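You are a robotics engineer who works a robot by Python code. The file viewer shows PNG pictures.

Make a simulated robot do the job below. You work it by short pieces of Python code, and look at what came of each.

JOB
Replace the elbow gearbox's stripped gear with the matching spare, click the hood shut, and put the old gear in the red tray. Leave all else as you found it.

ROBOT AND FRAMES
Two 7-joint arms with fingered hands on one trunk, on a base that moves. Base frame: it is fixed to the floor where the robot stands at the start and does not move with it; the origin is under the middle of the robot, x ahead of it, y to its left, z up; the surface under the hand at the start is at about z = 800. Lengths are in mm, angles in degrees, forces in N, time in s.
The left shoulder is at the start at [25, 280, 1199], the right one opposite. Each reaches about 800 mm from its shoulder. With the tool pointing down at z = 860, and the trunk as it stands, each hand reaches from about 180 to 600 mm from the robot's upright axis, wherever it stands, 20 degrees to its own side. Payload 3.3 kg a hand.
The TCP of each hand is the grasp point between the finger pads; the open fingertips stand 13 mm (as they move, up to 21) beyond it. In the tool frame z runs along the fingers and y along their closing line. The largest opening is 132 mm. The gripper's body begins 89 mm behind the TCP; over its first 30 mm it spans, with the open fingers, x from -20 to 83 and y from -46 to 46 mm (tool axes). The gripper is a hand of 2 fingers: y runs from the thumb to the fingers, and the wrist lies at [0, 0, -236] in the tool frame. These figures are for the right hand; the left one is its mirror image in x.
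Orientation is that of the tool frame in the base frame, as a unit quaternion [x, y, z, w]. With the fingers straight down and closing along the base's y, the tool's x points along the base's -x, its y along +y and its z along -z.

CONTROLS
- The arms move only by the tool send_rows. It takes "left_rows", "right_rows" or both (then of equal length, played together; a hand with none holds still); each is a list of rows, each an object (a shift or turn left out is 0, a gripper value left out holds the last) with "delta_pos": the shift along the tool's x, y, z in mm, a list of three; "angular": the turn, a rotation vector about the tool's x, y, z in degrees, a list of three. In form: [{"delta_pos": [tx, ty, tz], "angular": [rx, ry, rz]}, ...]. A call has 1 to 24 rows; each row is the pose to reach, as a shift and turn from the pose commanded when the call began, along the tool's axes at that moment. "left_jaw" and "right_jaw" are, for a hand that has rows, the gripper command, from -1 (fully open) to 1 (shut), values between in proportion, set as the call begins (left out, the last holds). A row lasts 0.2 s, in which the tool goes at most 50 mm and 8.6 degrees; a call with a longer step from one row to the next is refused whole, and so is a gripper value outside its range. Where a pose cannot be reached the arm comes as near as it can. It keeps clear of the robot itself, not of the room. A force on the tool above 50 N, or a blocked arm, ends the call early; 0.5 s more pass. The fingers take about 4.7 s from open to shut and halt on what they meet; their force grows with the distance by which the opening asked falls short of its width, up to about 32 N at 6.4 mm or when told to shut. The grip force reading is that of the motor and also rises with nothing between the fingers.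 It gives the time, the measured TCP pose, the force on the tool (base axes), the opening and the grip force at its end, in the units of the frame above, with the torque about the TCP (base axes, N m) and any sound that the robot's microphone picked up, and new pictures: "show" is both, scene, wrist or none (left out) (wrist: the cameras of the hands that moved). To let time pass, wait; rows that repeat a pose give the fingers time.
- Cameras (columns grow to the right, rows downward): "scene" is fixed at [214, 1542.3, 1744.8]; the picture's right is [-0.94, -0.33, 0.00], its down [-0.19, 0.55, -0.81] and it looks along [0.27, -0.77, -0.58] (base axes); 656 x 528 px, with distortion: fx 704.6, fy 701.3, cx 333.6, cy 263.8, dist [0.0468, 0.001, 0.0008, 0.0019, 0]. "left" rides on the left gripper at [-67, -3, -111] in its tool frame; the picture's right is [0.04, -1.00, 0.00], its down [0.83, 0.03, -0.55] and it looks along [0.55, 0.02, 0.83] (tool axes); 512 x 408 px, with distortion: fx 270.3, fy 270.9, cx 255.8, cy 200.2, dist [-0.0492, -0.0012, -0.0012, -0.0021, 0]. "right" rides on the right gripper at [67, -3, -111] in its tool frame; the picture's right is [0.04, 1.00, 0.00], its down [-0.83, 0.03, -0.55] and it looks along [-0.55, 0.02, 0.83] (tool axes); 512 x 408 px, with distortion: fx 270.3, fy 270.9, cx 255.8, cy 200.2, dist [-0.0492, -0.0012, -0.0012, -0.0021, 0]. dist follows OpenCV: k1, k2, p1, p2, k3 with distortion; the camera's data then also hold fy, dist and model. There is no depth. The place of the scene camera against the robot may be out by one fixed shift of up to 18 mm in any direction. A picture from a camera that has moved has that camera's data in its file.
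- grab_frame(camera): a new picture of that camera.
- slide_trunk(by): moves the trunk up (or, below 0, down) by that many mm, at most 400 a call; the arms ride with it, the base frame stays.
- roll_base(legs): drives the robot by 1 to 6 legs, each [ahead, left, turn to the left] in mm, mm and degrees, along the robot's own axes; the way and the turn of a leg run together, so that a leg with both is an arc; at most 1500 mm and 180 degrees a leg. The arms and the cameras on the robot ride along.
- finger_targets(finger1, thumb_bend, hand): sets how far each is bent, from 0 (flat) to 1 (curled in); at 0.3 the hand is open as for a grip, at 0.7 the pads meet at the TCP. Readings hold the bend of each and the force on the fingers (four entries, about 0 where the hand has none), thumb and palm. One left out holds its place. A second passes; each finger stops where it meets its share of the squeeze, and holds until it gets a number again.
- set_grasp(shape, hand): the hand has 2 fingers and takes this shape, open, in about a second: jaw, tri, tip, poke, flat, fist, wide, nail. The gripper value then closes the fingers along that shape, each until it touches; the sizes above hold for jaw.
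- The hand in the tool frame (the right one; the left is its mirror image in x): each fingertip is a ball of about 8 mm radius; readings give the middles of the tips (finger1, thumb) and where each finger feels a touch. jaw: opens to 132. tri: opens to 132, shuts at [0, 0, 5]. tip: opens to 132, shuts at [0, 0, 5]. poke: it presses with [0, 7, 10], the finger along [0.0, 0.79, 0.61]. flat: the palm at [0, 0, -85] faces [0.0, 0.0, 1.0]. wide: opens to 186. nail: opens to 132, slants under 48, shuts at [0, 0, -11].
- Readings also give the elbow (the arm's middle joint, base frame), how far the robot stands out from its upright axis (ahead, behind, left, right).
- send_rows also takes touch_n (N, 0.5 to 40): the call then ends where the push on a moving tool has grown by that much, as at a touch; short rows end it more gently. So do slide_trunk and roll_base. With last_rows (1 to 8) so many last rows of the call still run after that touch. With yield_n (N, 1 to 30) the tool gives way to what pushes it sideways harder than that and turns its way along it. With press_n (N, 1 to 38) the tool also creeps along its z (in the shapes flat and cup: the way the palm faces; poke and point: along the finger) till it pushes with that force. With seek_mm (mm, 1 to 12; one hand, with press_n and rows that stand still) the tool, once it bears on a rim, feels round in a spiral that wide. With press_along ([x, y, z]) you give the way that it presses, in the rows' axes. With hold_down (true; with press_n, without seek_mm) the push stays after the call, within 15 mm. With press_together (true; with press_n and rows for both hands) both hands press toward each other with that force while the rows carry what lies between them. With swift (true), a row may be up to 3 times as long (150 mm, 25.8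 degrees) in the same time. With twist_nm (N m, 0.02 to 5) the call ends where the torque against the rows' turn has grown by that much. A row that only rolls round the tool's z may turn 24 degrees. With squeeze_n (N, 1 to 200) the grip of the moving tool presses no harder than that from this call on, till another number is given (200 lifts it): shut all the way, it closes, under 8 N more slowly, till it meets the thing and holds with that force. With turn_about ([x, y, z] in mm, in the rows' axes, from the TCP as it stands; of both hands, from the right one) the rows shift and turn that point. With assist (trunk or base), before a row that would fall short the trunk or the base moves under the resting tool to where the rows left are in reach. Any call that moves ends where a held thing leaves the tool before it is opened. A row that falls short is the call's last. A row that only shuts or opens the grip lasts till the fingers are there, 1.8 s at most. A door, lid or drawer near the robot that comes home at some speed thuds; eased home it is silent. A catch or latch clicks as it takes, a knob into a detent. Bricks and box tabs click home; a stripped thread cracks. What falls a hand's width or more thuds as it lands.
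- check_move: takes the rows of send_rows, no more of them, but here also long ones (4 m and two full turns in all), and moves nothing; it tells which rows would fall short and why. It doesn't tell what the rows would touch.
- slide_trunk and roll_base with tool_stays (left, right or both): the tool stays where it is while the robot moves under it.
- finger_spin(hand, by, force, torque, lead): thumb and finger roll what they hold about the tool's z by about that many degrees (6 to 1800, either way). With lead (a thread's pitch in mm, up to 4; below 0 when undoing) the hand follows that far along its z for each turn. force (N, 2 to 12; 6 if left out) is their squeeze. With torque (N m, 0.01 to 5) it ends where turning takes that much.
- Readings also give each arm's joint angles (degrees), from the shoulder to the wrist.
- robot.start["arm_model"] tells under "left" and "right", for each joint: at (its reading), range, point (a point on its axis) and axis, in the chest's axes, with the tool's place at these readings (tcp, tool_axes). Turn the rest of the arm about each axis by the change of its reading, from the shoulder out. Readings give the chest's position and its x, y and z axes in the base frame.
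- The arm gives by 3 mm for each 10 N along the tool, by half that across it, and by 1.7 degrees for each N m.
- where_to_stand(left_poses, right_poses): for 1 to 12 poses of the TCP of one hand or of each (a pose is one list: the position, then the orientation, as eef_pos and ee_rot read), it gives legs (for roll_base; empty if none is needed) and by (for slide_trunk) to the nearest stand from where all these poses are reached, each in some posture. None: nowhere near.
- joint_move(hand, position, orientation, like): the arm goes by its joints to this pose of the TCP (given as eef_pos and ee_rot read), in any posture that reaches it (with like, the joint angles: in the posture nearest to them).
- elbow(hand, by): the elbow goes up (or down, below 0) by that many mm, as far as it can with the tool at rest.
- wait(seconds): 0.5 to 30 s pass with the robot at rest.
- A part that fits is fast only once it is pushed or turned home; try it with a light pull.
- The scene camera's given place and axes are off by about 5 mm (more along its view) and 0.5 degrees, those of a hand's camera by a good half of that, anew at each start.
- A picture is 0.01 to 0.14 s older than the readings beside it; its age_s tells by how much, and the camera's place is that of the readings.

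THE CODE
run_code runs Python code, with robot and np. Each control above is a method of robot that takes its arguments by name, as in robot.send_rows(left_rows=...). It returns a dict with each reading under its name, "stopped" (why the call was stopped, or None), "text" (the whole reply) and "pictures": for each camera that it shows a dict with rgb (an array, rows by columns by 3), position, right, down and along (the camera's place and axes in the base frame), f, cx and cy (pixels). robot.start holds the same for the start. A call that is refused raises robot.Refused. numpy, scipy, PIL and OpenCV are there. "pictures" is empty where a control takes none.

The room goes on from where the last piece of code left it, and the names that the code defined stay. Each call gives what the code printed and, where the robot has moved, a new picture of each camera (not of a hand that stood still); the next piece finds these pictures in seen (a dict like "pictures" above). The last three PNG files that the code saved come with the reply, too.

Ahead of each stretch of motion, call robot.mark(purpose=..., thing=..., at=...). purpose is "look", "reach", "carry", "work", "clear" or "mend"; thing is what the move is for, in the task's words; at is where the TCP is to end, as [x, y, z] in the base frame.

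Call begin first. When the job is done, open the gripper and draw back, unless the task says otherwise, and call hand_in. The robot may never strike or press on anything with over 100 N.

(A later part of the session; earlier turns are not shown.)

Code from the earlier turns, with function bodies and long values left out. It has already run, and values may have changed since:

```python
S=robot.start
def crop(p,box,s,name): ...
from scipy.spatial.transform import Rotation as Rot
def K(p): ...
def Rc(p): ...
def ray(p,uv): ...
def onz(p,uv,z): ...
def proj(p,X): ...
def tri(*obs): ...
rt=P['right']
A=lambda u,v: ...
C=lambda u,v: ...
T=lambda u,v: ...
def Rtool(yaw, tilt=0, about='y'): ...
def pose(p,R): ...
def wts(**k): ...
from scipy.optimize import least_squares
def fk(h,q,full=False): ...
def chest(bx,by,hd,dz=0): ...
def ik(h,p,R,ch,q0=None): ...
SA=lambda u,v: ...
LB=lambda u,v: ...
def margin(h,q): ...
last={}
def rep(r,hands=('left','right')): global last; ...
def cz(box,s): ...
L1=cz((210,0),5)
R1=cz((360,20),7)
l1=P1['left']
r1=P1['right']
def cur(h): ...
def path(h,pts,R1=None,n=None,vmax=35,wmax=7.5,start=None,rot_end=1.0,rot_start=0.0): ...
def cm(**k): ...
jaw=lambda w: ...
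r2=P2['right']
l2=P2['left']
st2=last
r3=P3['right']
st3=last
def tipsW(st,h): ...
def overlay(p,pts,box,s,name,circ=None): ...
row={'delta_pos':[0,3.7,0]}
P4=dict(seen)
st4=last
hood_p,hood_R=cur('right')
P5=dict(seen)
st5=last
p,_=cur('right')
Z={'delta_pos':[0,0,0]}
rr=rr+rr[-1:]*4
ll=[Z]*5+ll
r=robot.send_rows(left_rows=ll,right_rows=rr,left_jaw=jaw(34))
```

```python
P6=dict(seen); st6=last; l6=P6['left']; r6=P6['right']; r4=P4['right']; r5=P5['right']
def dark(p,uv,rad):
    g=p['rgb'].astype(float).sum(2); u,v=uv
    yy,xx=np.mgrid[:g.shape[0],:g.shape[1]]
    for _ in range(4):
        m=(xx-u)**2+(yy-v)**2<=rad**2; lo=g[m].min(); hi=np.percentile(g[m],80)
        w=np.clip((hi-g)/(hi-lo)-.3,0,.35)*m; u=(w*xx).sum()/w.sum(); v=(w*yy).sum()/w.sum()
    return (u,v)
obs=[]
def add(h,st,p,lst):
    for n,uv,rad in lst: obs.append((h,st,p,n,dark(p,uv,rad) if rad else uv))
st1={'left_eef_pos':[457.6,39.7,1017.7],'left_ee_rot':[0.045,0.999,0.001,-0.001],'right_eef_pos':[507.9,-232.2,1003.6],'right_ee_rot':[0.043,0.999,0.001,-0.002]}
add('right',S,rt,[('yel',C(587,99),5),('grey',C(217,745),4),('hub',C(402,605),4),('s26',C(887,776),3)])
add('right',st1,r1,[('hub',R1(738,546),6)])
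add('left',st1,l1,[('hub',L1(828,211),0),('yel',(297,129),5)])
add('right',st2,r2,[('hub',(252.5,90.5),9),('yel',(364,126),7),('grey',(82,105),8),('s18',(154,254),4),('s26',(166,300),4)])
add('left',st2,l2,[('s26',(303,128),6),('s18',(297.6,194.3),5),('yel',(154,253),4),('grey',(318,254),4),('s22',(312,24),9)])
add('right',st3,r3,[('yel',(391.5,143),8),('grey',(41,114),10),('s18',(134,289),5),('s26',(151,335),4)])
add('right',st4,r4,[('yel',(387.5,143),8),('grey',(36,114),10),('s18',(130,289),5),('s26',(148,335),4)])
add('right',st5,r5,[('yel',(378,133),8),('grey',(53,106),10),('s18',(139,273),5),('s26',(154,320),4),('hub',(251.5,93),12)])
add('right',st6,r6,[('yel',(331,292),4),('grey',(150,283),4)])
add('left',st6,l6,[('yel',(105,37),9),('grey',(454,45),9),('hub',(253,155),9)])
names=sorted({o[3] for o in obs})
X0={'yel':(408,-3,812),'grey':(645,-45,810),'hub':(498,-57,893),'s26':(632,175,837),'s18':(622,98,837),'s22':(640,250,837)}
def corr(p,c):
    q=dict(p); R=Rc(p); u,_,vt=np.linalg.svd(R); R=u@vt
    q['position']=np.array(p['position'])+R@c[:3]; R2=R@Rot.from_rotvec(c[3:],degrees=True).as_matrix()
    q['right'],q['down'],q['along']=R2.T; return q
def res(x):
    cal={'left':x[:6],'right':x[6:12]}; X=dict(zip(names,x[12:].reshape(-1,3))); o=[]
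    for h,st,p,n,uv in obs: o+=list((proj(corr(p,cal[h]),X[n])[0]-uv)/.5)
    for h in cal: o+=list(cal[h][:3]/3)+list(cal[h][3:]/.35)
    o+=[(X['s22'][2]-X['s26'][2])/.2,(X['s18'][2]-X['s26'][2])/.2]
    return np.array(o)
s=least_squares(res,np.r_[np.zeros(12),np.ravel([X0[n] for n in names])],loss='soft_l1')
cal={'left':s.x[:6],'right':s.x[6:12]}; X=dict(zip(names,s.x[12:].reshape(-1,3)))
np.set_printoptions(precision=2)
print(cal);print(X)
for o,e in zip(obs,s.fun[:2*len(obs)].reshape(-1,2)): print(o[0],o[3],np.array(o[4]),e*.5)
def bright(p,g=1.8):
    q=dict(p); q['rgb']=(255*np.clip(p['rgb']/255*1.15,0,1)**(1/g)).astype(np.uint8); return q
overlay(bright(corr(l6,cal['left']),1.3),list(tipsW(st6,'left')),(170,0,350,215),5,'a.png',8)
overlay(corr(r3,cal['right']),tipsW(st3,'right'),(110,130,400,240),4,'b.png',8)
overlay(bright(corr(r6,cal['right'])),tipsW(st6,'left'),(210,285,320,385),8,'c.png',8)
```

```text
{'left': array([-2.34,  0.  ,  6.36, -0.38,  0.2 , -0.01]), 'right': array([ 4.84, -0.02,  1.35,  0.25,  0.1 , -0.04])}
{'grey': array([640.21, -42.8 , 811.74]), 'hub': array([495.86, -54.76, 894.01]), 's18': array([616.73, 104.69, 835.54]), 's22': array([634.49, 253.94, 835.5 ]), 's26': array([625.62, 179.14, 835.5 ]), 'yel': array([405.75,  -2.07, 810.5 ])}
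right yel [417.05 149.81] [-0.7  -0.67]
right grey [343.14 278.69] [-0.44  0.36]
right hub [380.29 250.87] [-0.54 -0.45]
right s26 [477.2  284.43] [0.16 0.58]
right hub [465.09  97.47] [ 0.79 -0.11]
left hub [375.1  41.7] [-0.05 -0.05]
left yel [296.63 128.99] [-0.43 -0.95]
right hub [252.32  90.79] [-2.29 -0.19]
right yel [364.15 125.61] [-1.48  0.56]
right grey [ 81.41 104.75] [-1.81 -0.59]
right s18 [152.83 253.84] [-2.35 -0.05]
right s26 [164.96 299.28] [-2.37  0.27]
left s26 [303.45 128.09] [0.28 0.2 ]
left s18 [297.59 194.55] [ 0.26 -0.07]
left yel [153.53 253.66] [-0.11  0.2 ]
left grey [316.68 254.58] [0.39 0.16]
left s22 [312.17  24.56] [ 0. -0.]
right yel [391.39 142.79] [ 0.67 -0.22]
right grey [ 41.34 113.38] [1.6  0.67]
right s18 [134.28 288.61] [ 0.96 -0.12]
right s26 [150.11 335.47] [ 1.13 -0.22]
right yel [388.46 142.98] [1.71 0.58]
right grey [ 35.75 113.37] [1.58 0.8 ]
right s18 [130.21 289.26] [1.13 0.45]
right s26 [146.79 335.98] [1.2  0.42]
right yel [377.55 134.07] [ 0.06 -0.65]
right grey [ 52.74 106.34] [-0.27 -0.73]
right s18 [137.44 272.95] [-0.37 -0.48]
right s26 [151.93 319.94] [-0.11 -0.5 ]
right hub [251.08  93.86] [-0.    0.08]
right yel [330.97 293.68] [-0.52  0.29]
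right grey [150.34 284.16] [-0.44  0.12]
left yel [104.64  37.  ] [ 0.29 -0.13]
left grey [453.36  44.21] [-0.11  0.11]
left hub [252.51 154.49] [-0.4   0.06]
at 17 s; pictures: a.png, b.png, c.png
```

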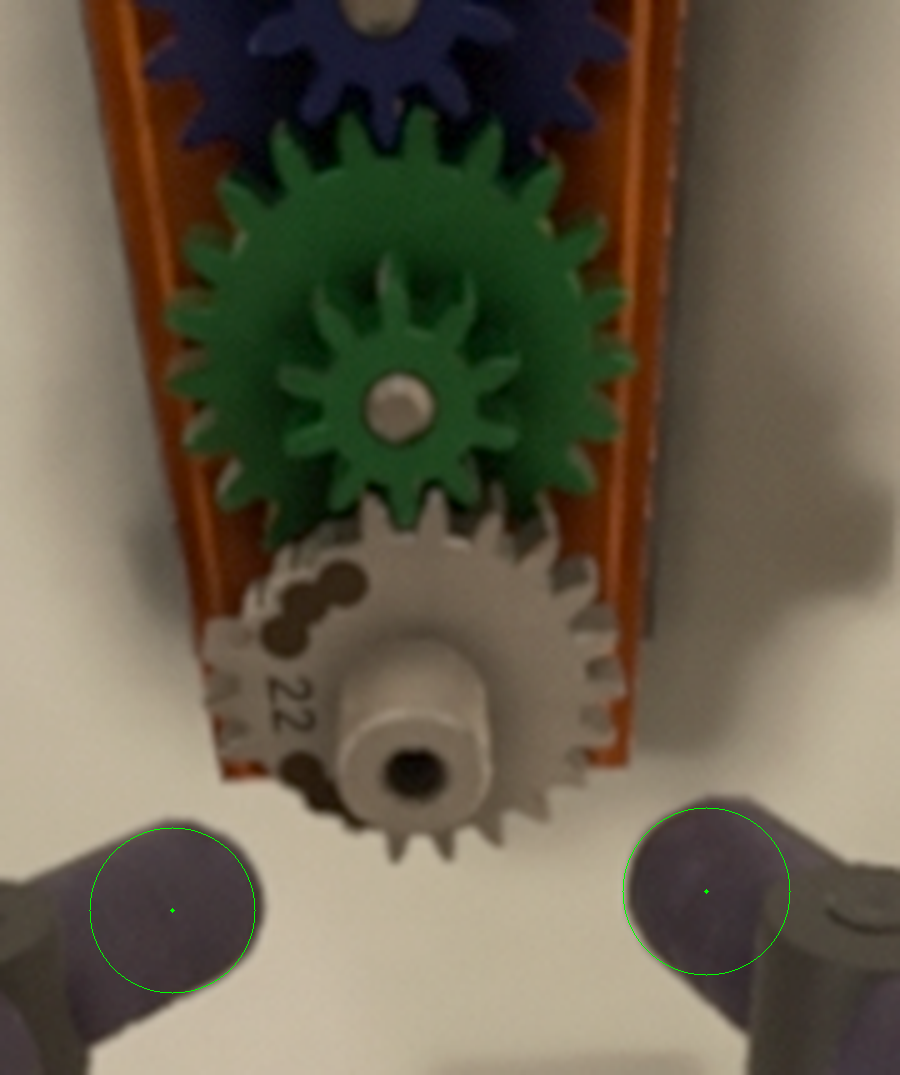

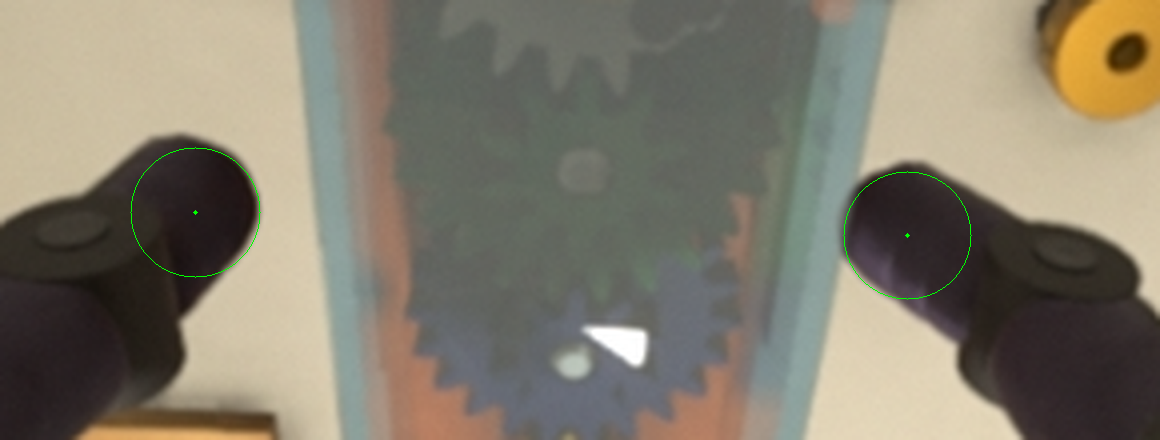

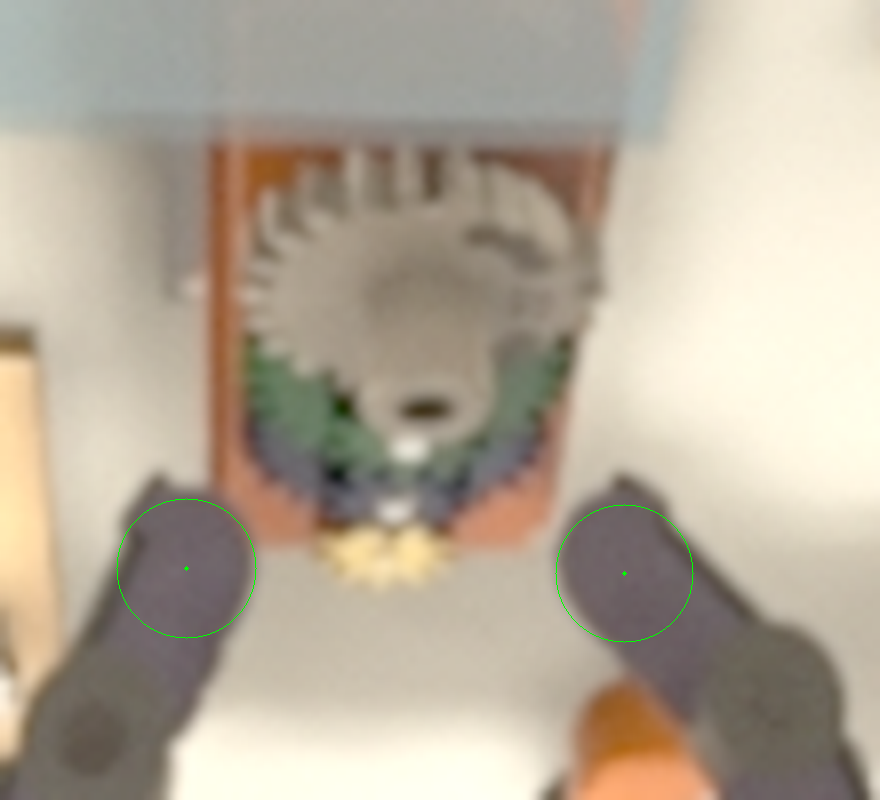

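```python
l6c=corr(l6,cal['left']); l2c=corr(l2,cal['left']); r6c=corr(r6,cal['right'])
Z6=cz((170,0),5)
def fitgear(p,uvs,c,N=22,Rr=24):
    def f(x): 
        Q=np.array([onz(p,uv,x[0]) for uv in uvs]); return np.linalg.norm(Q[:,:2]-c[:2],axis=1)-x[1]
    s=least_squares(f,[c[2]-15,Rr]); Q=np.array([onz(p,uv,s.x[0]) for uv in uvs])
    a=np.degrees(np.arctan2(Q[:,1]-c[1],Q[:,0]-c[0])); ph=np.degrees(np.angle(np.exp(1j*np.radians(a)*N).sum()))/N
    return s.x,s.fun,a,ph%(360/N)
hub=onz(l6c,(252.51,154.49),894); print(hub)
print(fitgear(l6c,[Z6(*u) for u in [(396,862),(449,860),(499,845),(548,818),(371,510),(435,504),(497,513),(551,534),(592,572)]],hub))
Z2=cz((250,0),5)
print(fitgear(l2c,[Z2(*u) for u in [(124,55),(121,104),(128,160),(146,207),(176,248),(215,275),(262,288),(307,287),(352,274),(394,243),(430,205),(455,156),(468,98),(471,42)]],X['s22']))
gp=tri((l6c,Z6(399,410)),(r6c,cz((210,285),8)(408,448))); print('green pin',gp)
for z in (876,879):
    g0=onz(l6c,Z6(399,407),z); Q=np.array([onz(l6c,Z6(*u),z) for u in [(278,376),(288,447),(333,508),(404,527),(474,503),(519,437),(521,364),(468,300),(390,280),(320,305)]])
    c=Q.mean(0); print(z,g0,c,np.linalg.norm((Q-c)[:,:2],axis=1),np.degrees(np.arctan2((Q-c)[:,1],(Q-c)[:,0])))
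print('hub dia',np.linalg.norm(onz(l6c,Z6(338,775),894)-onz(l6c,Z6(492,770),894)),'bore',np.linalg.norm(onz(l6c,Z6(384,775),894)-onz(l6c,Z6(446,773),894)),'pin',np.linalg.norm(onz(l6c,Z6(367,408),879)-onz(l6c,Z6(432,406),879)))
```

```text
[496.07 -54.77 894.  ]
(array([879.16,  23.57]), array([ 0.07,  0.05, -0.21, -0.19, -0.86, -0.54,  0.02,  0.78,  0.88]), array([-105.2 ,  -89.  ,  -72.82,  -55.22,   91.6 ,   75.09,   59.27,   44.69,   29.92]), np.float64(10.224302622547492))
(array([821.18,  24.24]), array([ 0.41, -0.03, -0.18, -0.18, -0.04, -0.04, -0.07,  0.06,  0.36,  0.  ,  0.21, -0.04, -0.4 , -0.07]), array([ 157.94,  171.56, -171.73, -155.82, -138.73, -121.94, -104.32,  -88.34,  -72.47,  -55.88,  -39.93,  -23.85,   -6.6 ,    9.43]), np.float64(9.172726884215358))
green pin (array([499.91, -21.98, 880.62]), [0.2, 0.2])
876 [499.88 -23.43 876.  ] [499.92 -23.55 876.  ] [12.27 12.   12.54 12.44 12.43 12.37 12.65 12.14 11.97 12.23] [ 155.77 -170.48 -133.83  -97.95  -61.41  -22.74   10.55   47.72   84.23  117.97]
879 [500.08 -22.32 879.  ] [500.12 -22.44 879.  ] [12.   11.74 12.26 12.17 12.16 12.1  12.38 11.87 11.71 11.96] [ 155.77 -170.48 -133.83  -97.95  -61.41  -22.74   10.55   47.72   84.23  117.97]
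hub dia 16.253015683752672 bore 6.548611561888899 pin 6.327259939203475
at 17 s; pictures: none, as the robot has not moved
```

```python
RG=Rtool(83,10.5)
robot.mark(purpose='reach',thing='stripped gear',at=[496.1,-53.8,895])
r=robot.send_rows(left_rows=path('left',[(496.1,-53.8,895)],None,n=4),left_jaw=jaw(26)); rep(r,['left'])
```

```text
t 17.6 stopped None base [174.6, 5.9, -5.0] chest [184.0, 4.5, 1198.4]
  left [497.6, -54.0, 894.3] yaw 83.0 z [-0.018, -0.181, -0.983] F [-0.2, -0.1, 0.4] M [0.02, 0.03, -0.01] w 26.1 g 0.1 q [109.0, -8.3, -112.6, 94.9, -52.9, 12.5, 13.8] tips [[1.2, 21.5, 6.1], [-0.3, -20.6, 4.9]]
  >> right_touch [[0.1, 30.1, 5.0], [0.2, -29.6, 5.5]]
  >> left joints allow a turn about the tool's z of [110.0, -170.0]
at 18 s; pictures: scene, left
```

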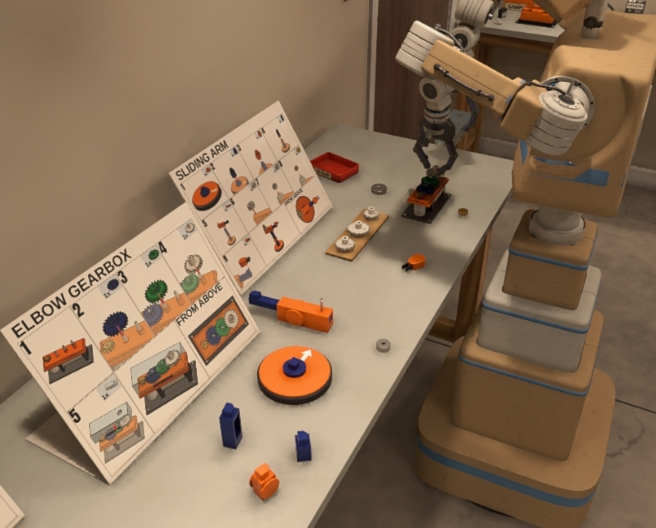

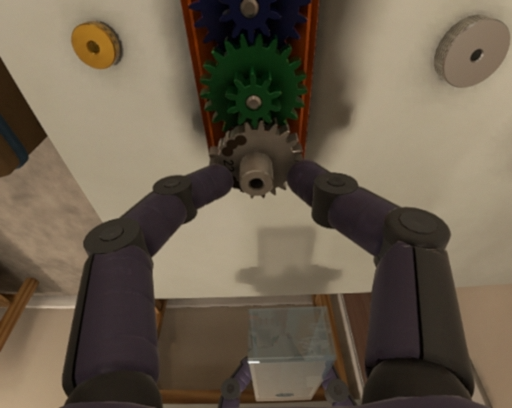

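```python
def cam(h): return corr(robot.grab_frame(camera=h)['pictures'][h],cal[h])
lc=cam('left'); rc=cam('right')
hb=dark(lc,(257,183),9); print(hb,onz(lc,hb,894),tipsW(last,'left'),tipsW(last,'left').mean(0))
overlay(bright(lc,1.3),list(tipsW(last,'left')),(180,80,340,220),6,'a.png',8)
overlay(bright(rc),tipsW(last,'left'),(210,285,320,385),8,'c.png',8)
```

```text
(np.float64(255.83078960645815), np.float64(183.309851160444)) [494.67 -53.15 894.  ] [[476.   -53.66 888.43]
 [517.99 -57.1  889.51]] [497.   -55.38 888.97]
at 18 s; pictures: a.png, c.png
```

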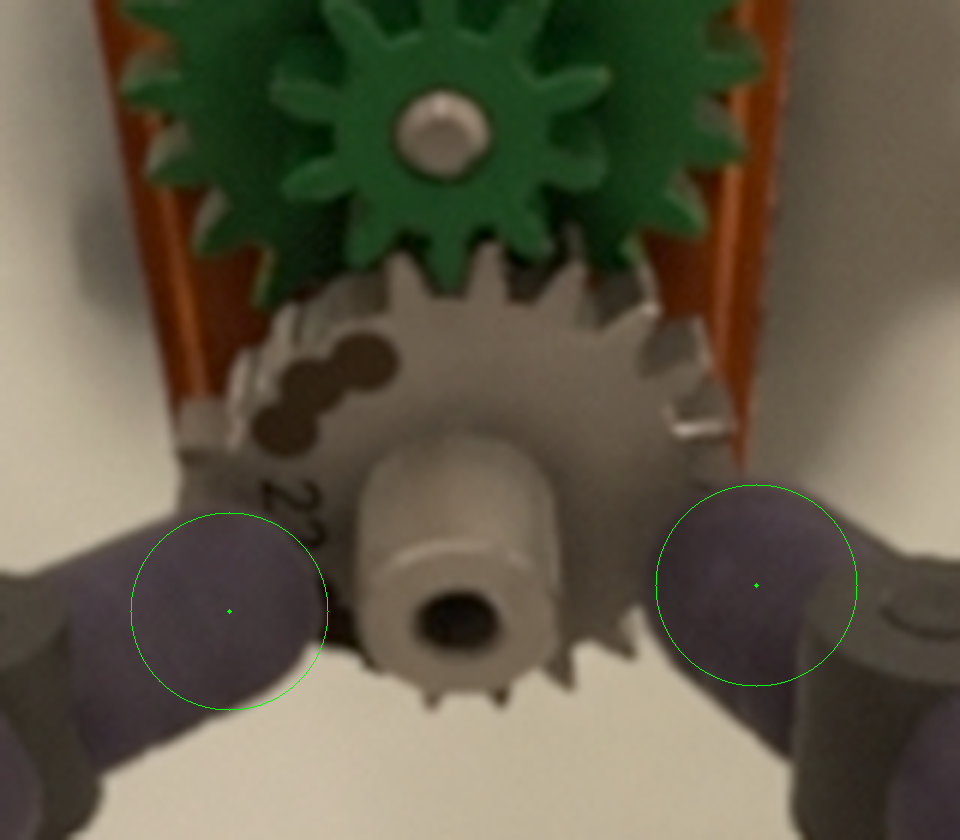

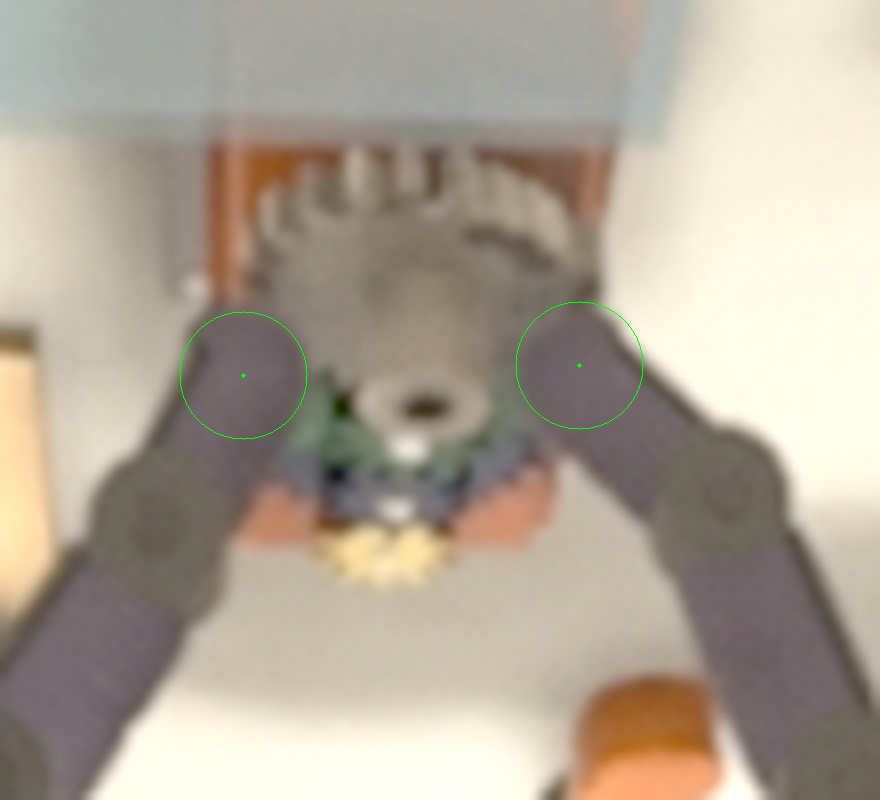

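```python
X['gpin']=np.array([499.95,-21.98,880.6]); X['hub']=np.array([496.0,-54.76,894.0])
def refine(p,st,h,lst):
    t0=np.array(st[h+'_eef_pos'],float)
    def mv(x):
        R=Rot.from_rotvec(x[3:],degrees=True); q=dict(p); q['position']=t0+x[:3]+R.apply(p['position']-t0)
        for k in ('right','down','along'): q[k]=R.apply(p[k])
        return q
    def f(x):
        q=mv(x); return np.r_[np.ravel([(proj(q,X[n])[0]-uv)/.3 for n,uv in lst]),x[:3]/1.0,x[3:]/.2]
    s=least_squares(f,np.zeros(6)); return mv(s.x),t0+s.x[:3],Rot.from_rotvec(s.x[3:],degrees=True)*Rot.from_quat(st[h+'_ee_rot']),s
lst=[('hub',hb),('yel',dark(lc,(93,47),10)),('grey',dark(lc,(476,56),10)),('gpin',cz((180,80),6)(443,134))]
q,t,R,s=refine(lc,last,'left',lst); print(t,s.x,s.fun[:8]*.3)
print('grip point in tool',R.inv().apply(X['hub']-[0,0,4.6]-t))
```

```text
[498.78 -54.75 895.38] [ 1.18 -0.75  1.08  0.05 -0.1  -0.01] [ 0.57 -0.17 -0.06 -0.08  0.1   0.14 -0.49  0.16]
grip point in tool [-0.74  2.79  5.93]
at 18 s; pictures: none, as the robot has not moved
```

```python
robot.mark(purpose='reach',thing='stripped gear',at=[496.2,-53.8,895])
row={'delta_pos':[-0.8,2.5,0.2]}
r=robot.send_rows(left_rows=[row]*5,left_jaw=1,squeeze_n=18); rep(r,['left','right']); print(r['left_finger forces'])
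```

```text
t 19.0 stopped None base [174.5, 5.9, -5.0] chest [184.1, 4.5, 1198.4]
  left [494.8, -53.4, 894.7] yaw 83.0 z [-0.018, -0.181, -0.983] F [0.0, 0.8, -0.3] M [-0.02, -0.01, 0.0] w 12.3 g 17.8 q [108.9, -8.0, -112.5, 95.8, -53.0, 11.9, 14.3] tips [[-0.3, 10.5, 5.6], [-0.7, -16.3, 4.0]]
  right [491.7, -245.9, 931.4] yaw 82.9 z [-0.001, 0.004, -1.0] F [0.1, 0.2, -1.2] M [0.02, -0.04, 0.02] w 52.1 g 24.1 q [121.5, 28.2, -122.4, 121.4, -62.0, 13.8, 1.1] tips [[0.2, 33.6, 5.2], [0.3, -33.3, 5.3]]
  >> left_mean force [0.36, -0.2, 0.98]
  >> left_touch [[0.8, 5.3, 4.6], [0.5, -10.3, 5.1]]
  >> right_mean force [-0.11, 0.08, -0.84]
  >> right_touch [[0.0, 30.1, 4.8], [-0.8, -29.0, 5.4]]
  >> left joints allow a turn about the tool's z of [110.0, -170.0]
[14.6, 0.0, 0.1, 0.0, 15.7, 0.0]
at 19 s; pictures: scene, left
```

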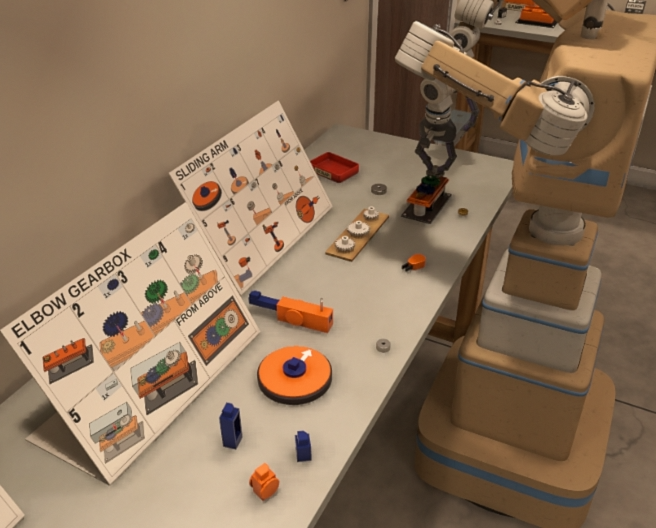

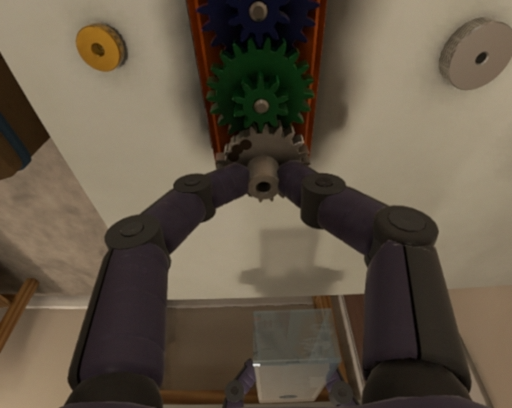

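```python
P7=dict(seen); st7=last; l7=cam('left'); r7=cam('right')
def wrows(h,ds):
    R=cur(h)[1]; return [{'delta_pos':R.inv().apply(np.array(d,float)).tolist()} for d in ds]
robot.mark(purpose='work',thing='stripped gear',at=[495,-53.5,921])
r=robot.send_rows(left_rows=wrows('left',[(0,0,z) for z in (2,5,9,13,18,22,26)]),touch_n=18); rep(r,['left']); print(r['left_finger forces'])
l8=cam('left'); r8=cam('right'); st8=last
overlay(bright(l8,1.3),[],(180,50,340,220),6,'a.png',8)
overlay(bright(r8),[],(210,285,320,385),8,'c.png',8)
```

```text
t 21.0 stopped None base [174.5, 5.9, -5.0] chest [183.9, 4.4, 1198.4]
  left [495.1, -52.7, 920.8] yaw 83.0 z [-0.018, -0.181, -0.983] F [0.0, -0.3, -0.5] M [0.03, 0.03, 0.0] w 12.2 g 17.7 q [112.0, -7.1, -109.9, 96.4, -54.7, 15.0, 14.8] tips [[-0.3, 10.5, 5.6], [-0.1, -15.1, 4.7]]
  >> left_touch [[1.1, 5.6, 4.8], [0.1, -9.6, 4.0]]
  >> right_touch [[0.2, 29.8, 5.5], [-0.3, -29.3, 4.9]]
  >> left joints allow a turn about the tool's z of [120.0, -170.0]
[15.6, 0.0, 0.0, 0.0, 16.2, 0.0]
at 21 s; pictures: scene, left, a.png, c.png
```

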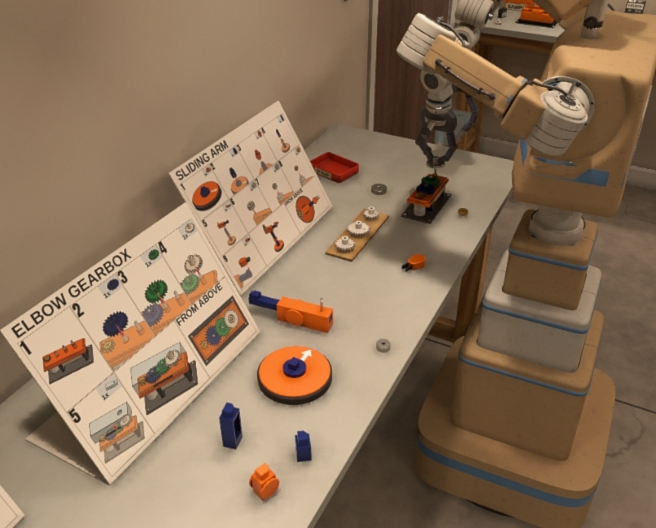

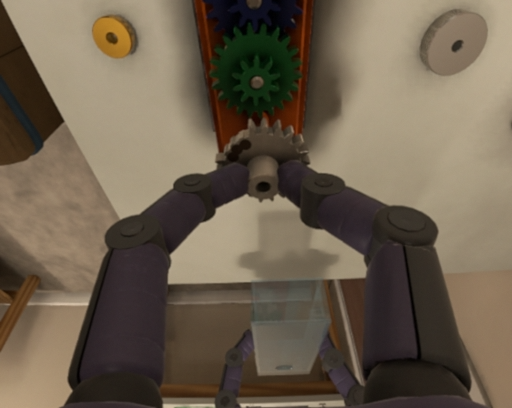

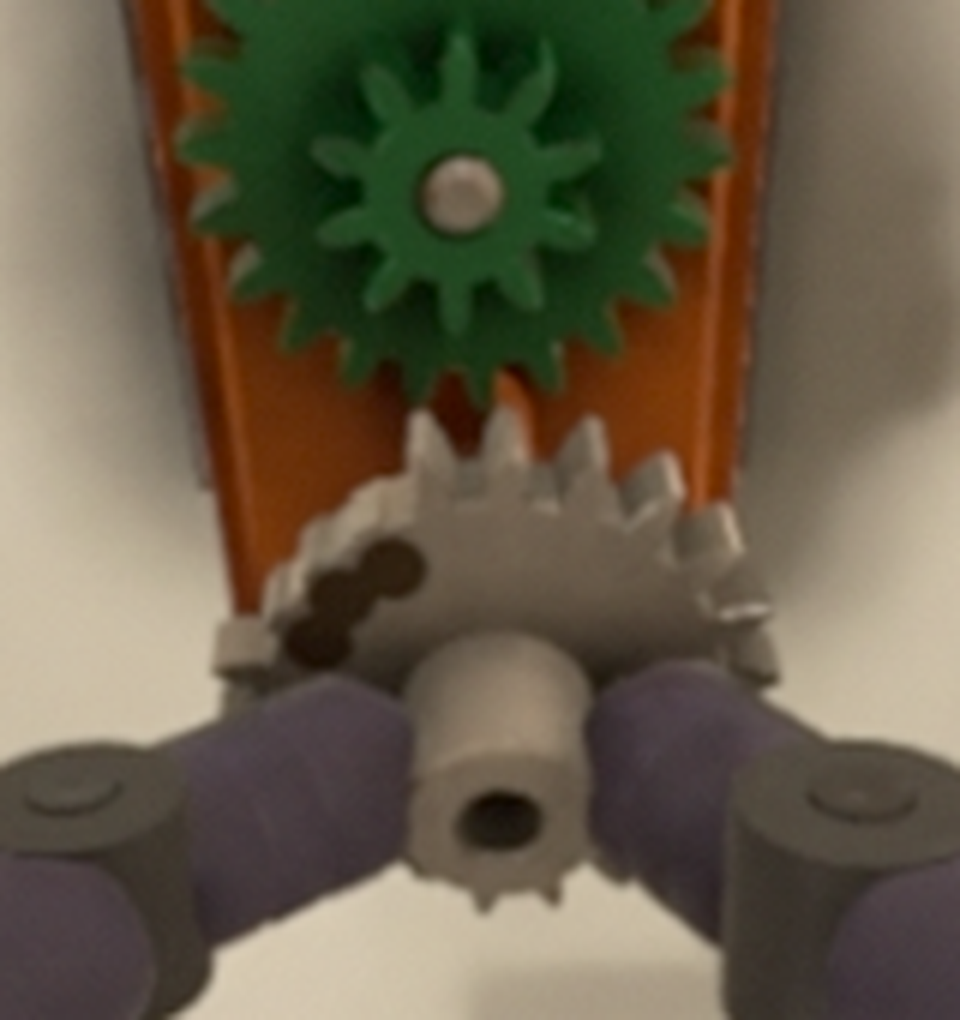

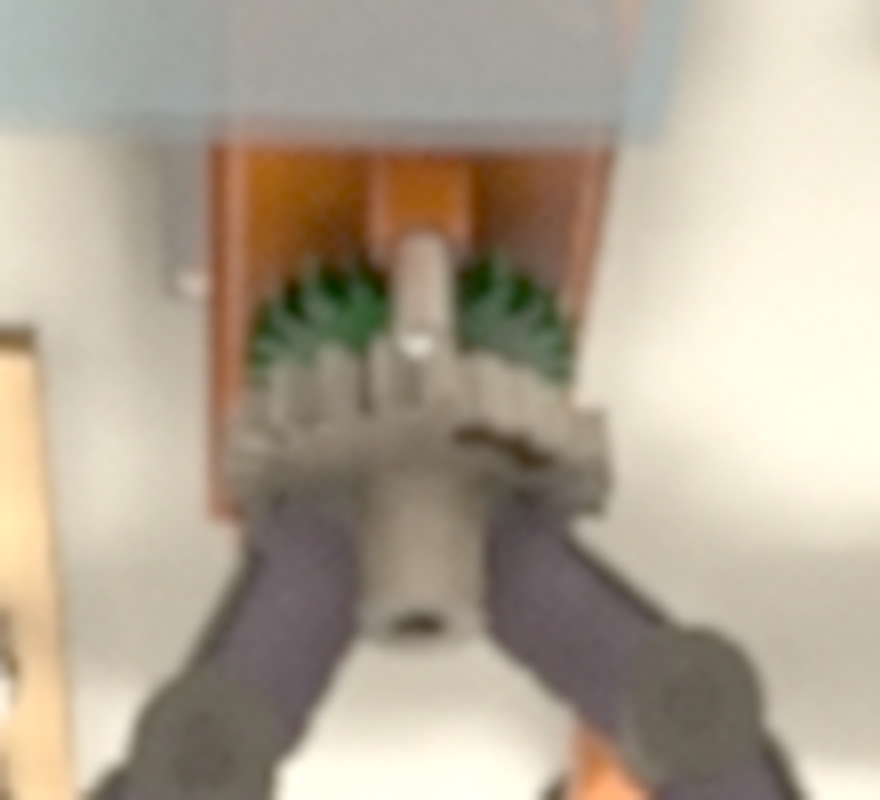

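```python
print('board',onz(l2c,(263.5,201),806),onz(l2c,(323.5,199),806))
o,d=ray(r8,cz((210,285),8)(418,345)); print('pin top',o+d*(-54.76-o[1])/d[1])
print(wts(right_poses=[pose((608,22,826),Rtool(75,-33)),pose((785,-108,830),Rtool(15,-33)),pose((785,-108,870),Rtool(15,-33))]))
ll=path('left',[(545,-28,921),(598,14,880),(608,22,833)],None,n=10)
print(cm(left_rows=ll))
robot.mark(purpose='carry',thing='stripped gear (set aside until the hood is shut)',at=[608,22,825])
r=robot.send_rows(left_rows=ll); rep(r,['left'])
r=robot.send_rows(left_rows=wrows('left',[(0,0,-z) for z in (3,5,7,8.5,10,11.5,13,14.5)]),touch_n=2.5); rep(r,['left'])
```

```text
board [577.6   72.82 806.  ] [648.87  64.08 806.  ]
pin top [496.18 -54.76 885.1 ]
legs: [[0.0, 0.0, 15.0]]
by: -100.0
every row is in reach
t 23.7 stopped None base [174.6, 5.9, -5.0] chest [184.4, 4.8, 1198.6]
  left [605.4, 20.6, 832.0] yaw 83.0 z [-0.018, -0.181, -0.983] F [-0.3, 0.2, 0.3] M [0.01, 0.01, 0.0] w 12.2 g 17.6 q [100.9, 0.0, -126.2, 77.7, -45.2, 18.1, -9.1] tips [[-0.3, 10.5, 5.6], [-0.1, -15.1, 4.7]]
  >> left_touch [[0.8, 5.9, 5.4], [-0.3, -9.9, 4.4]]
  >> right_touch [[-0.4, 30.0, 5.3], [0.5, -29.4, 5.9]]
  >> left joints allow a turn about the tool's z of [170.0, -200.0]
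t 25.6 stopped stopped in row 7 (left hand): the force on the tool changed by as much as was asked; the commanded pose now lies on the row's line, as far along as the tool got base [174.6, 5.9, -5.0] chest [184.3, 4.9, 1198.6]
  left [606.9, 22.2, 822.1] yaw 83.0 z [-0.017, -0.18, -0.984] F [0.2, 1.1, 0.7] M [0.01, -0.05, -0.02] w 12.4 g 18.1 q [99.3, -0.6, -126.8, 76.0, -44.6, 17.7, -9.8] tips [[-0.3, 10.5, 5.6], [-0.1, -15.1, 4.7]]
  >> left_touch [[0.2, 6.5, 5.5], [0.6, -10.8, 4.9]]
  >> right_touch [[0.0, 30.0, 4.8], [-0.6, -29.5, 5.1]]
  >> left joints allow a turn about the tool's z of [170.0, -210.0]
  >> stopped in row 7 (left hand) the force on the tool changed by as much as was asked; the commanded pose now lies on the row's line, as far along as the tool got
at 26 s; pictures: scene, left
```

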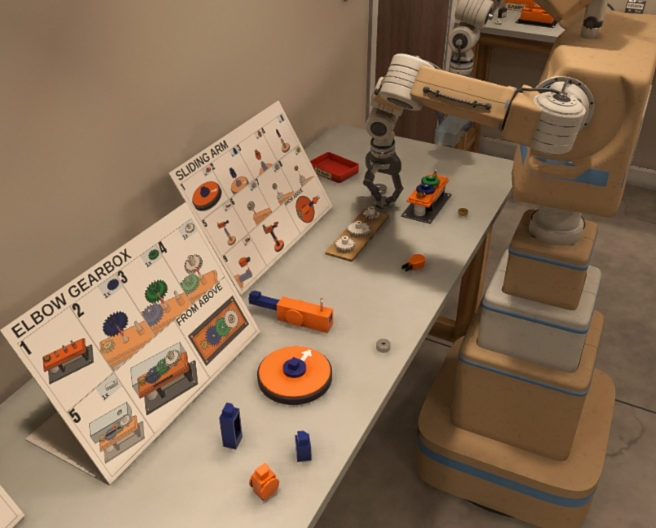

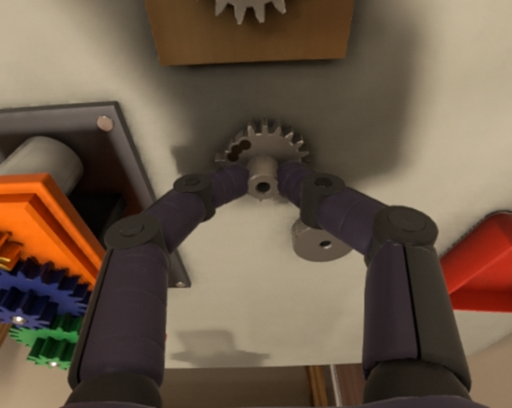

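```python
l9=cam('left'); st9=last
X['old']=onz(l9,dark(l9,(263,186),9),821.8); print(X['old'])
robot.mark(purpose='clear',thing='stripped gear',at=[607,22,822])
r=robot.send_rows(left_rows=[Z],left_jaw=jaw(30)); rep(r,['left'])
p,_=cur('left')
ll=path('left',[p+[0,3,22],(612,65,872),(628,205,876),(634.6,254.9,858)],None,n=12)
print(cm(left_rows=ll))
if r['left_width']>22:
    robot.mark(purpose='reach',thing='matching spare gear (22 teeth)',at=[634.6,254.9,858])
    r=robot.send_rows(left_rows=ll); rep(r,['left'])
```

```text
[606.62  20.93 821.8 ]
t 26.9 stopped None base [174.6, 5.9, -5.0] chest [184.2, 4.8, 1198.7]
  left [606.9, 20.3, 821.6] yaw 83.0 z [-0.018, -0.181, -0.983] F [0.2, -0.1, 1.4] M [0.03, 0.04, 0.0] w 35.6 g 0.1 q [99.3, -0.7, -126.9, 75.6, -44.6, 18.1, -10.0] tips [[0.2, 27.1, 5.0], [0.3, -24.0, 3.9]]
  >> left_mean force [0.15, -0.19, 1.68]
  >> left_touch [[-5.6, 26.4, 12.9], None]
  >> right_mean force [-0.11, -0.05, -0.82]
  >> right_touch [[-0.9, 29.8, 5.5], [0.5, -28.9, 5.4]]
  >> left joints allow a turn about the tool's z of [170.0, -210.0]
every row is in reach
t 30.4 stopped None base [174.5, 6.0, -5.0] chest [184.5, 6.7, 1199.4]
  left [634.3, 255.4, 856.5] yaw 83.1 z [-0.023, -0.188, -0.982] F [0.0, -0.3, 0.4] M [0.01, -0.03, 0.0] w 30.9 g 0.0 q [105.6, 37.3, -126.3, 88.9, -53.7, 18.4, -38.7] tips [[0.5, 24.0, 6.4], [0.3, -24.0, 3.9]]
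  >> right_touch [[0.2, 30.2, 5.4], [-0.1, -28.9, 4.5]]
  >> left joints allow a turn about the tool's z of [140.0, -220.0]
at 30 s; pictures: scene, left
```

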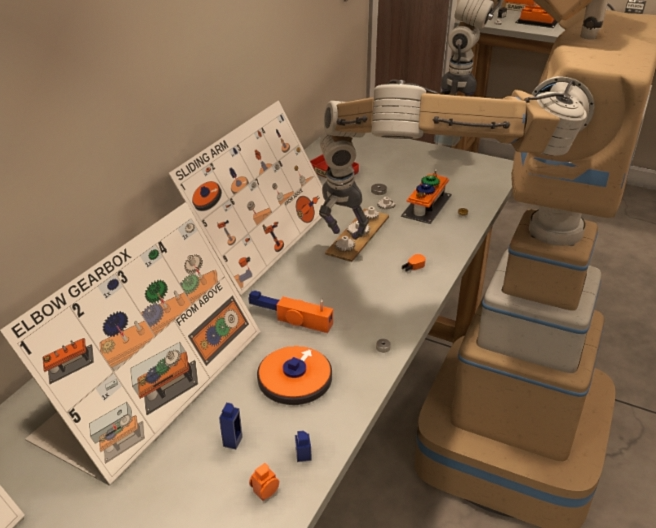

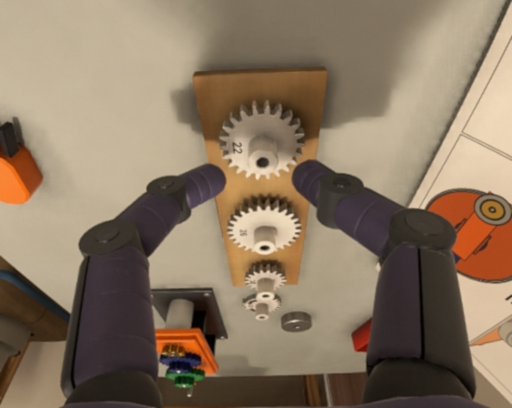

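```python
l10=cam('left'); st10=last
h22=dark(l10,(262,162),9); h26=dark(l10,(264,248),6); h18=dark(l10,(265,298),4); ho=dark(l10,(262,317),3)
print(onz(l10,h22,835.5),onz(l10,h26,835.5),onz(l10,h18,835.5),onz(l10,ho,821.8),tri((l10,h22),(l2c,(312.17,24.56))))
q,t,R,s=refine(l10,last,'left',[('s22',h22),('s26',h26),('s18',h18)]); print(t,s.x,s.fun[:6]*.3)
overlay(l10,list(tipsW(last,'left')),(190,85,335,210),7,'a.png',8)
overlay(l10,[],(150,255,330,405),5,'b.png',8)
rc=cam('right'); overlay(bright(rc,1.3),[],(125,260,320,385),6,'c.png',8)
```

```text
[634.05 252.45 835.5 ] [624.82 177.22 835.5 ] [615.54 101.95 835.5 ] [600.61  18.54 821.8 ] (array([634.16, 254.47, 838.14]), [0.1, 0.1])
[634.72 256.29 855.76] [ 0.42  0.89 -0.74  0.04 -0.01  0.17] [-0.08 -0.06  0.05  0.05  0.1  -0.05]
at 30 s; pictures: a.png, b.png, c.png
```

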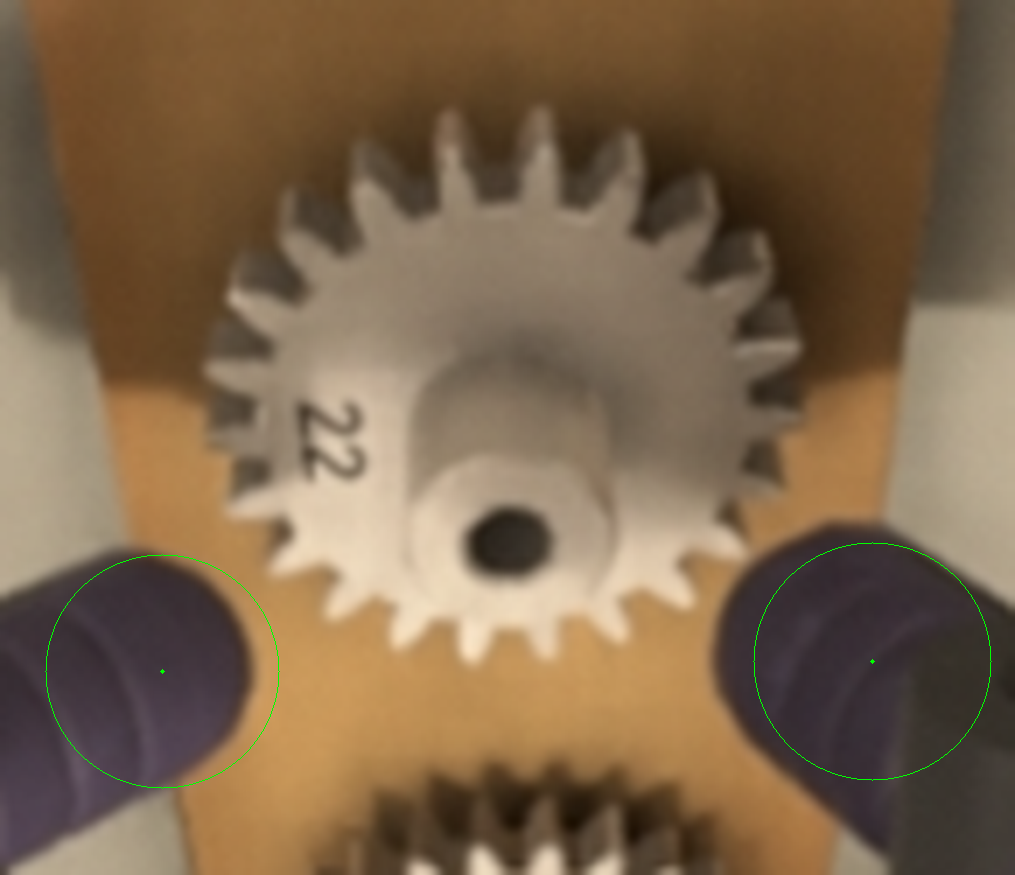

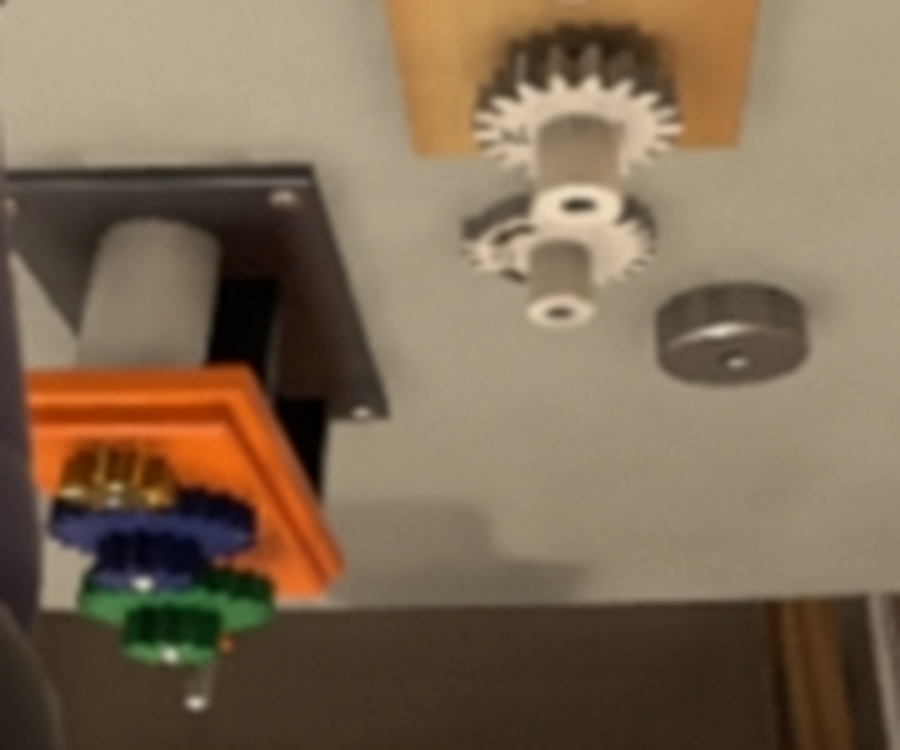

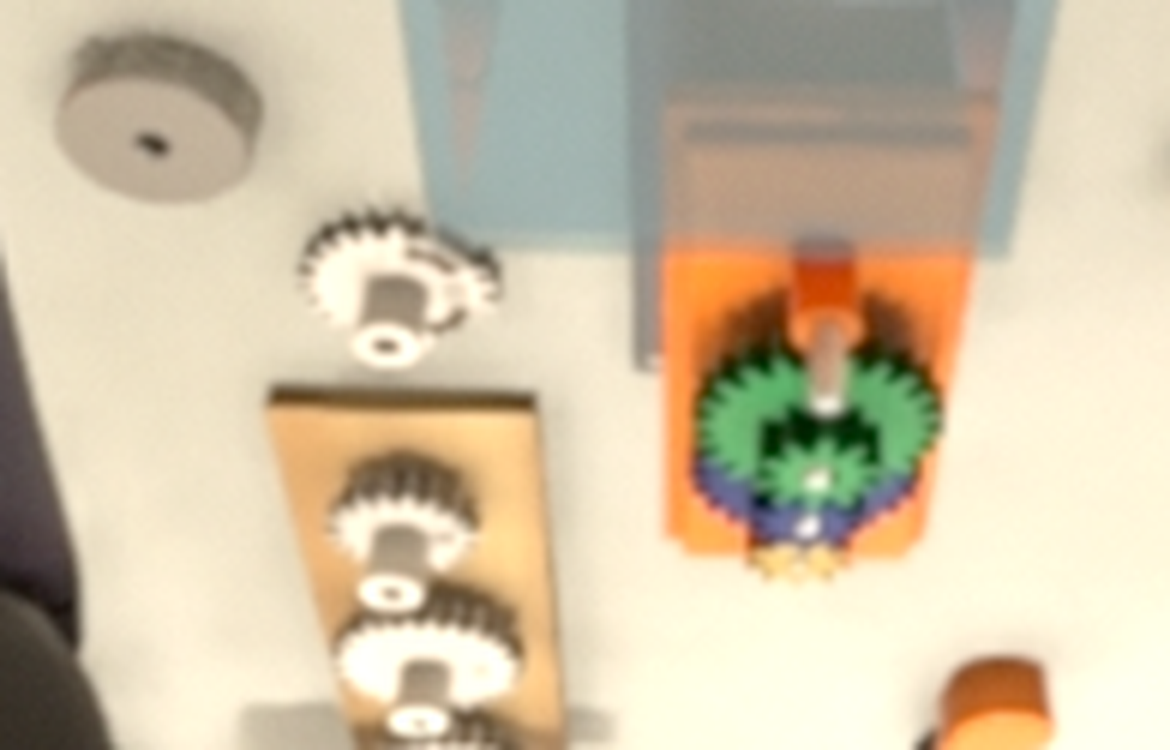

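```python
def light(p,uv,rad):
    q=dict(p); q['rgb']=255-p['rgb'][:,:,[0,0,2]]; return dark(q,uv,rad)
lst=[('hub',dark(l7,(263,186),9)),('yel',dark(l7,(97,49),10)),('grey',dark(l7,(481,58),10)),('gpin',light(l7,(261,106),11))]
q7,t7,R7,s=refine(l7,st7,'left',lst); print(lst,t7,s.x,s.fun[:8]*.3)
hub_t=R7.inv().apply(X['hub']-t7); print('hub top in tool (old)',hub_t)
q,t,R,s=refine(l10,st10,'left',[('s22',h22),('s26',h26),('s18',h18)])
Z10=cz((190,85),7)
print(fitgear(q,[Z10(*u) for u in [(449,150),(545,146),(637,168),(715,213),(772,275),(802,348),(806,425),(785,494),(748,555),(693,604),(626,641),(550,661),(471,664),(394,650),(326,619),(269,574),(226,515),(204,445),(204,367),(228,294),(280,228),(358,178)]],X['s22']))
d=R.inv().apply(X['s22']+[0,0,.8]-t)-np.array([hub_t[0]-.5,0.3,hub_t[2]]); print(d)
robot.mark(purpose='reach',thing='matching spare gear (22 teeth)',at=(t+R.apply(d)).tolist())
r=robot.send_rows(left_rows=[{'delta_pos':(d*a).tolist()} for a in (.2,.55,.85,1)],left_jaw=jaw(24)); rep(r,['left'])
l11=cam('left')
lst=[('s22',dark(l11,proj(l11,X['s22'])[0],9)),('s26',dark(l11,proj(l11,X['s26'])[0],6)),('s18',dark(l11,proj(l11,X['s18'])[0],3))]
q,t,R,s=refine(l11,last,'left',lst); print(lst,t,s.x,s.fun[:6]*.3,'hub in tool',R.inv().apply(X['s22']-t))
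overlay(l11,list(tipsW(last,'left')),(190,85,335,220),7,'a.png',8)
```

```text
[('hub', (np.float64(262.946864294204), np.float64(186.51896804866112))), ('yel', (np.float64(97.35041509810274), np.float64(49.149933933334985))), ('grey', (np.float64(480.63531536627227), np.float64(57.469594616309195))), ('gpin', (np.float64(261.621298288408), np.float64(104.34441048972452)))] [496.26 -53.52 894.91] [ 1.46 -0.12  0.21  0.33 -0.15  0.09] [ 0.75 -0.32 -0.01 -0.27  0.09  0.   -0.67  0.48]
hub top in tool (old) [1.08 0.12 1.11]
(array([821.2 ,  23.99]), array([-0.09, -0.03,  0.01,  0.05,  0.12,  0.06,  0.03, -0.1 ,  0.05, -0.02,  0.09,  0.04,  0.03,  0.07, -0.03, -0.08, -0.1 , -0.22, -0.12,  0.1 ,
        0.14, -0.02]), array([  91.1 ,   74.81,   58.47,   42.11,   25.75,    9.34,   -7.48,  -23.47,  -39.33,  -55.3 ,  -71.66,  -88.21, -104.83, -121.4 , -137.53,
       -153.55, -169.95,  173.43,  156.25,  140.31,  124.14,  107.5 ]), np.float64(9.568533509006205))
[-1.94 -0.35 18.44]
t 31.6 stopped None base [174.6, 5.9, -5.0] chest [184.5, 6.7, 1199.4]
  left [633.0, 253.1, 838.7] yaw 83.1 z [-0.023, -0.19, -0.981] F [-0.2, -0.2, 0.1] M [-0.01, 0.01, 0.02] w 24.8 g 0.2 q [102.8, 36.5, -126.4, 87.5, -52.0, 17.1, -39.1] tips [[-0.2, 20.0, 6.1], [-0.4, -20.9, 4.1]]
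  >> right_touch [[1.0, 29.9, 5.1], [0.1, -29.2, 4.8]]
  >> left joints allow a turn about the tool's z of [140.0, -220.0]
[('s22', (np.float64(262.21854176294335), np.float64(180.70000447220525))), ('s26', (np.float64(264.2179883309391), np.float64(267.51669702976653))), ('s18', (np.float64(265.4457877554614), np.float64(313.5969605666228)))] [633.95 252.85 838.42] [ 0.95 -0.25 -0.28  0.05 -0.01  0.19] [-0.1   0.03  0.18 -0.04  0.02 -0.02] hub in tool [-1.68 -0.41  2.65]
at 32 s; pictures: scene, left, a.png
```

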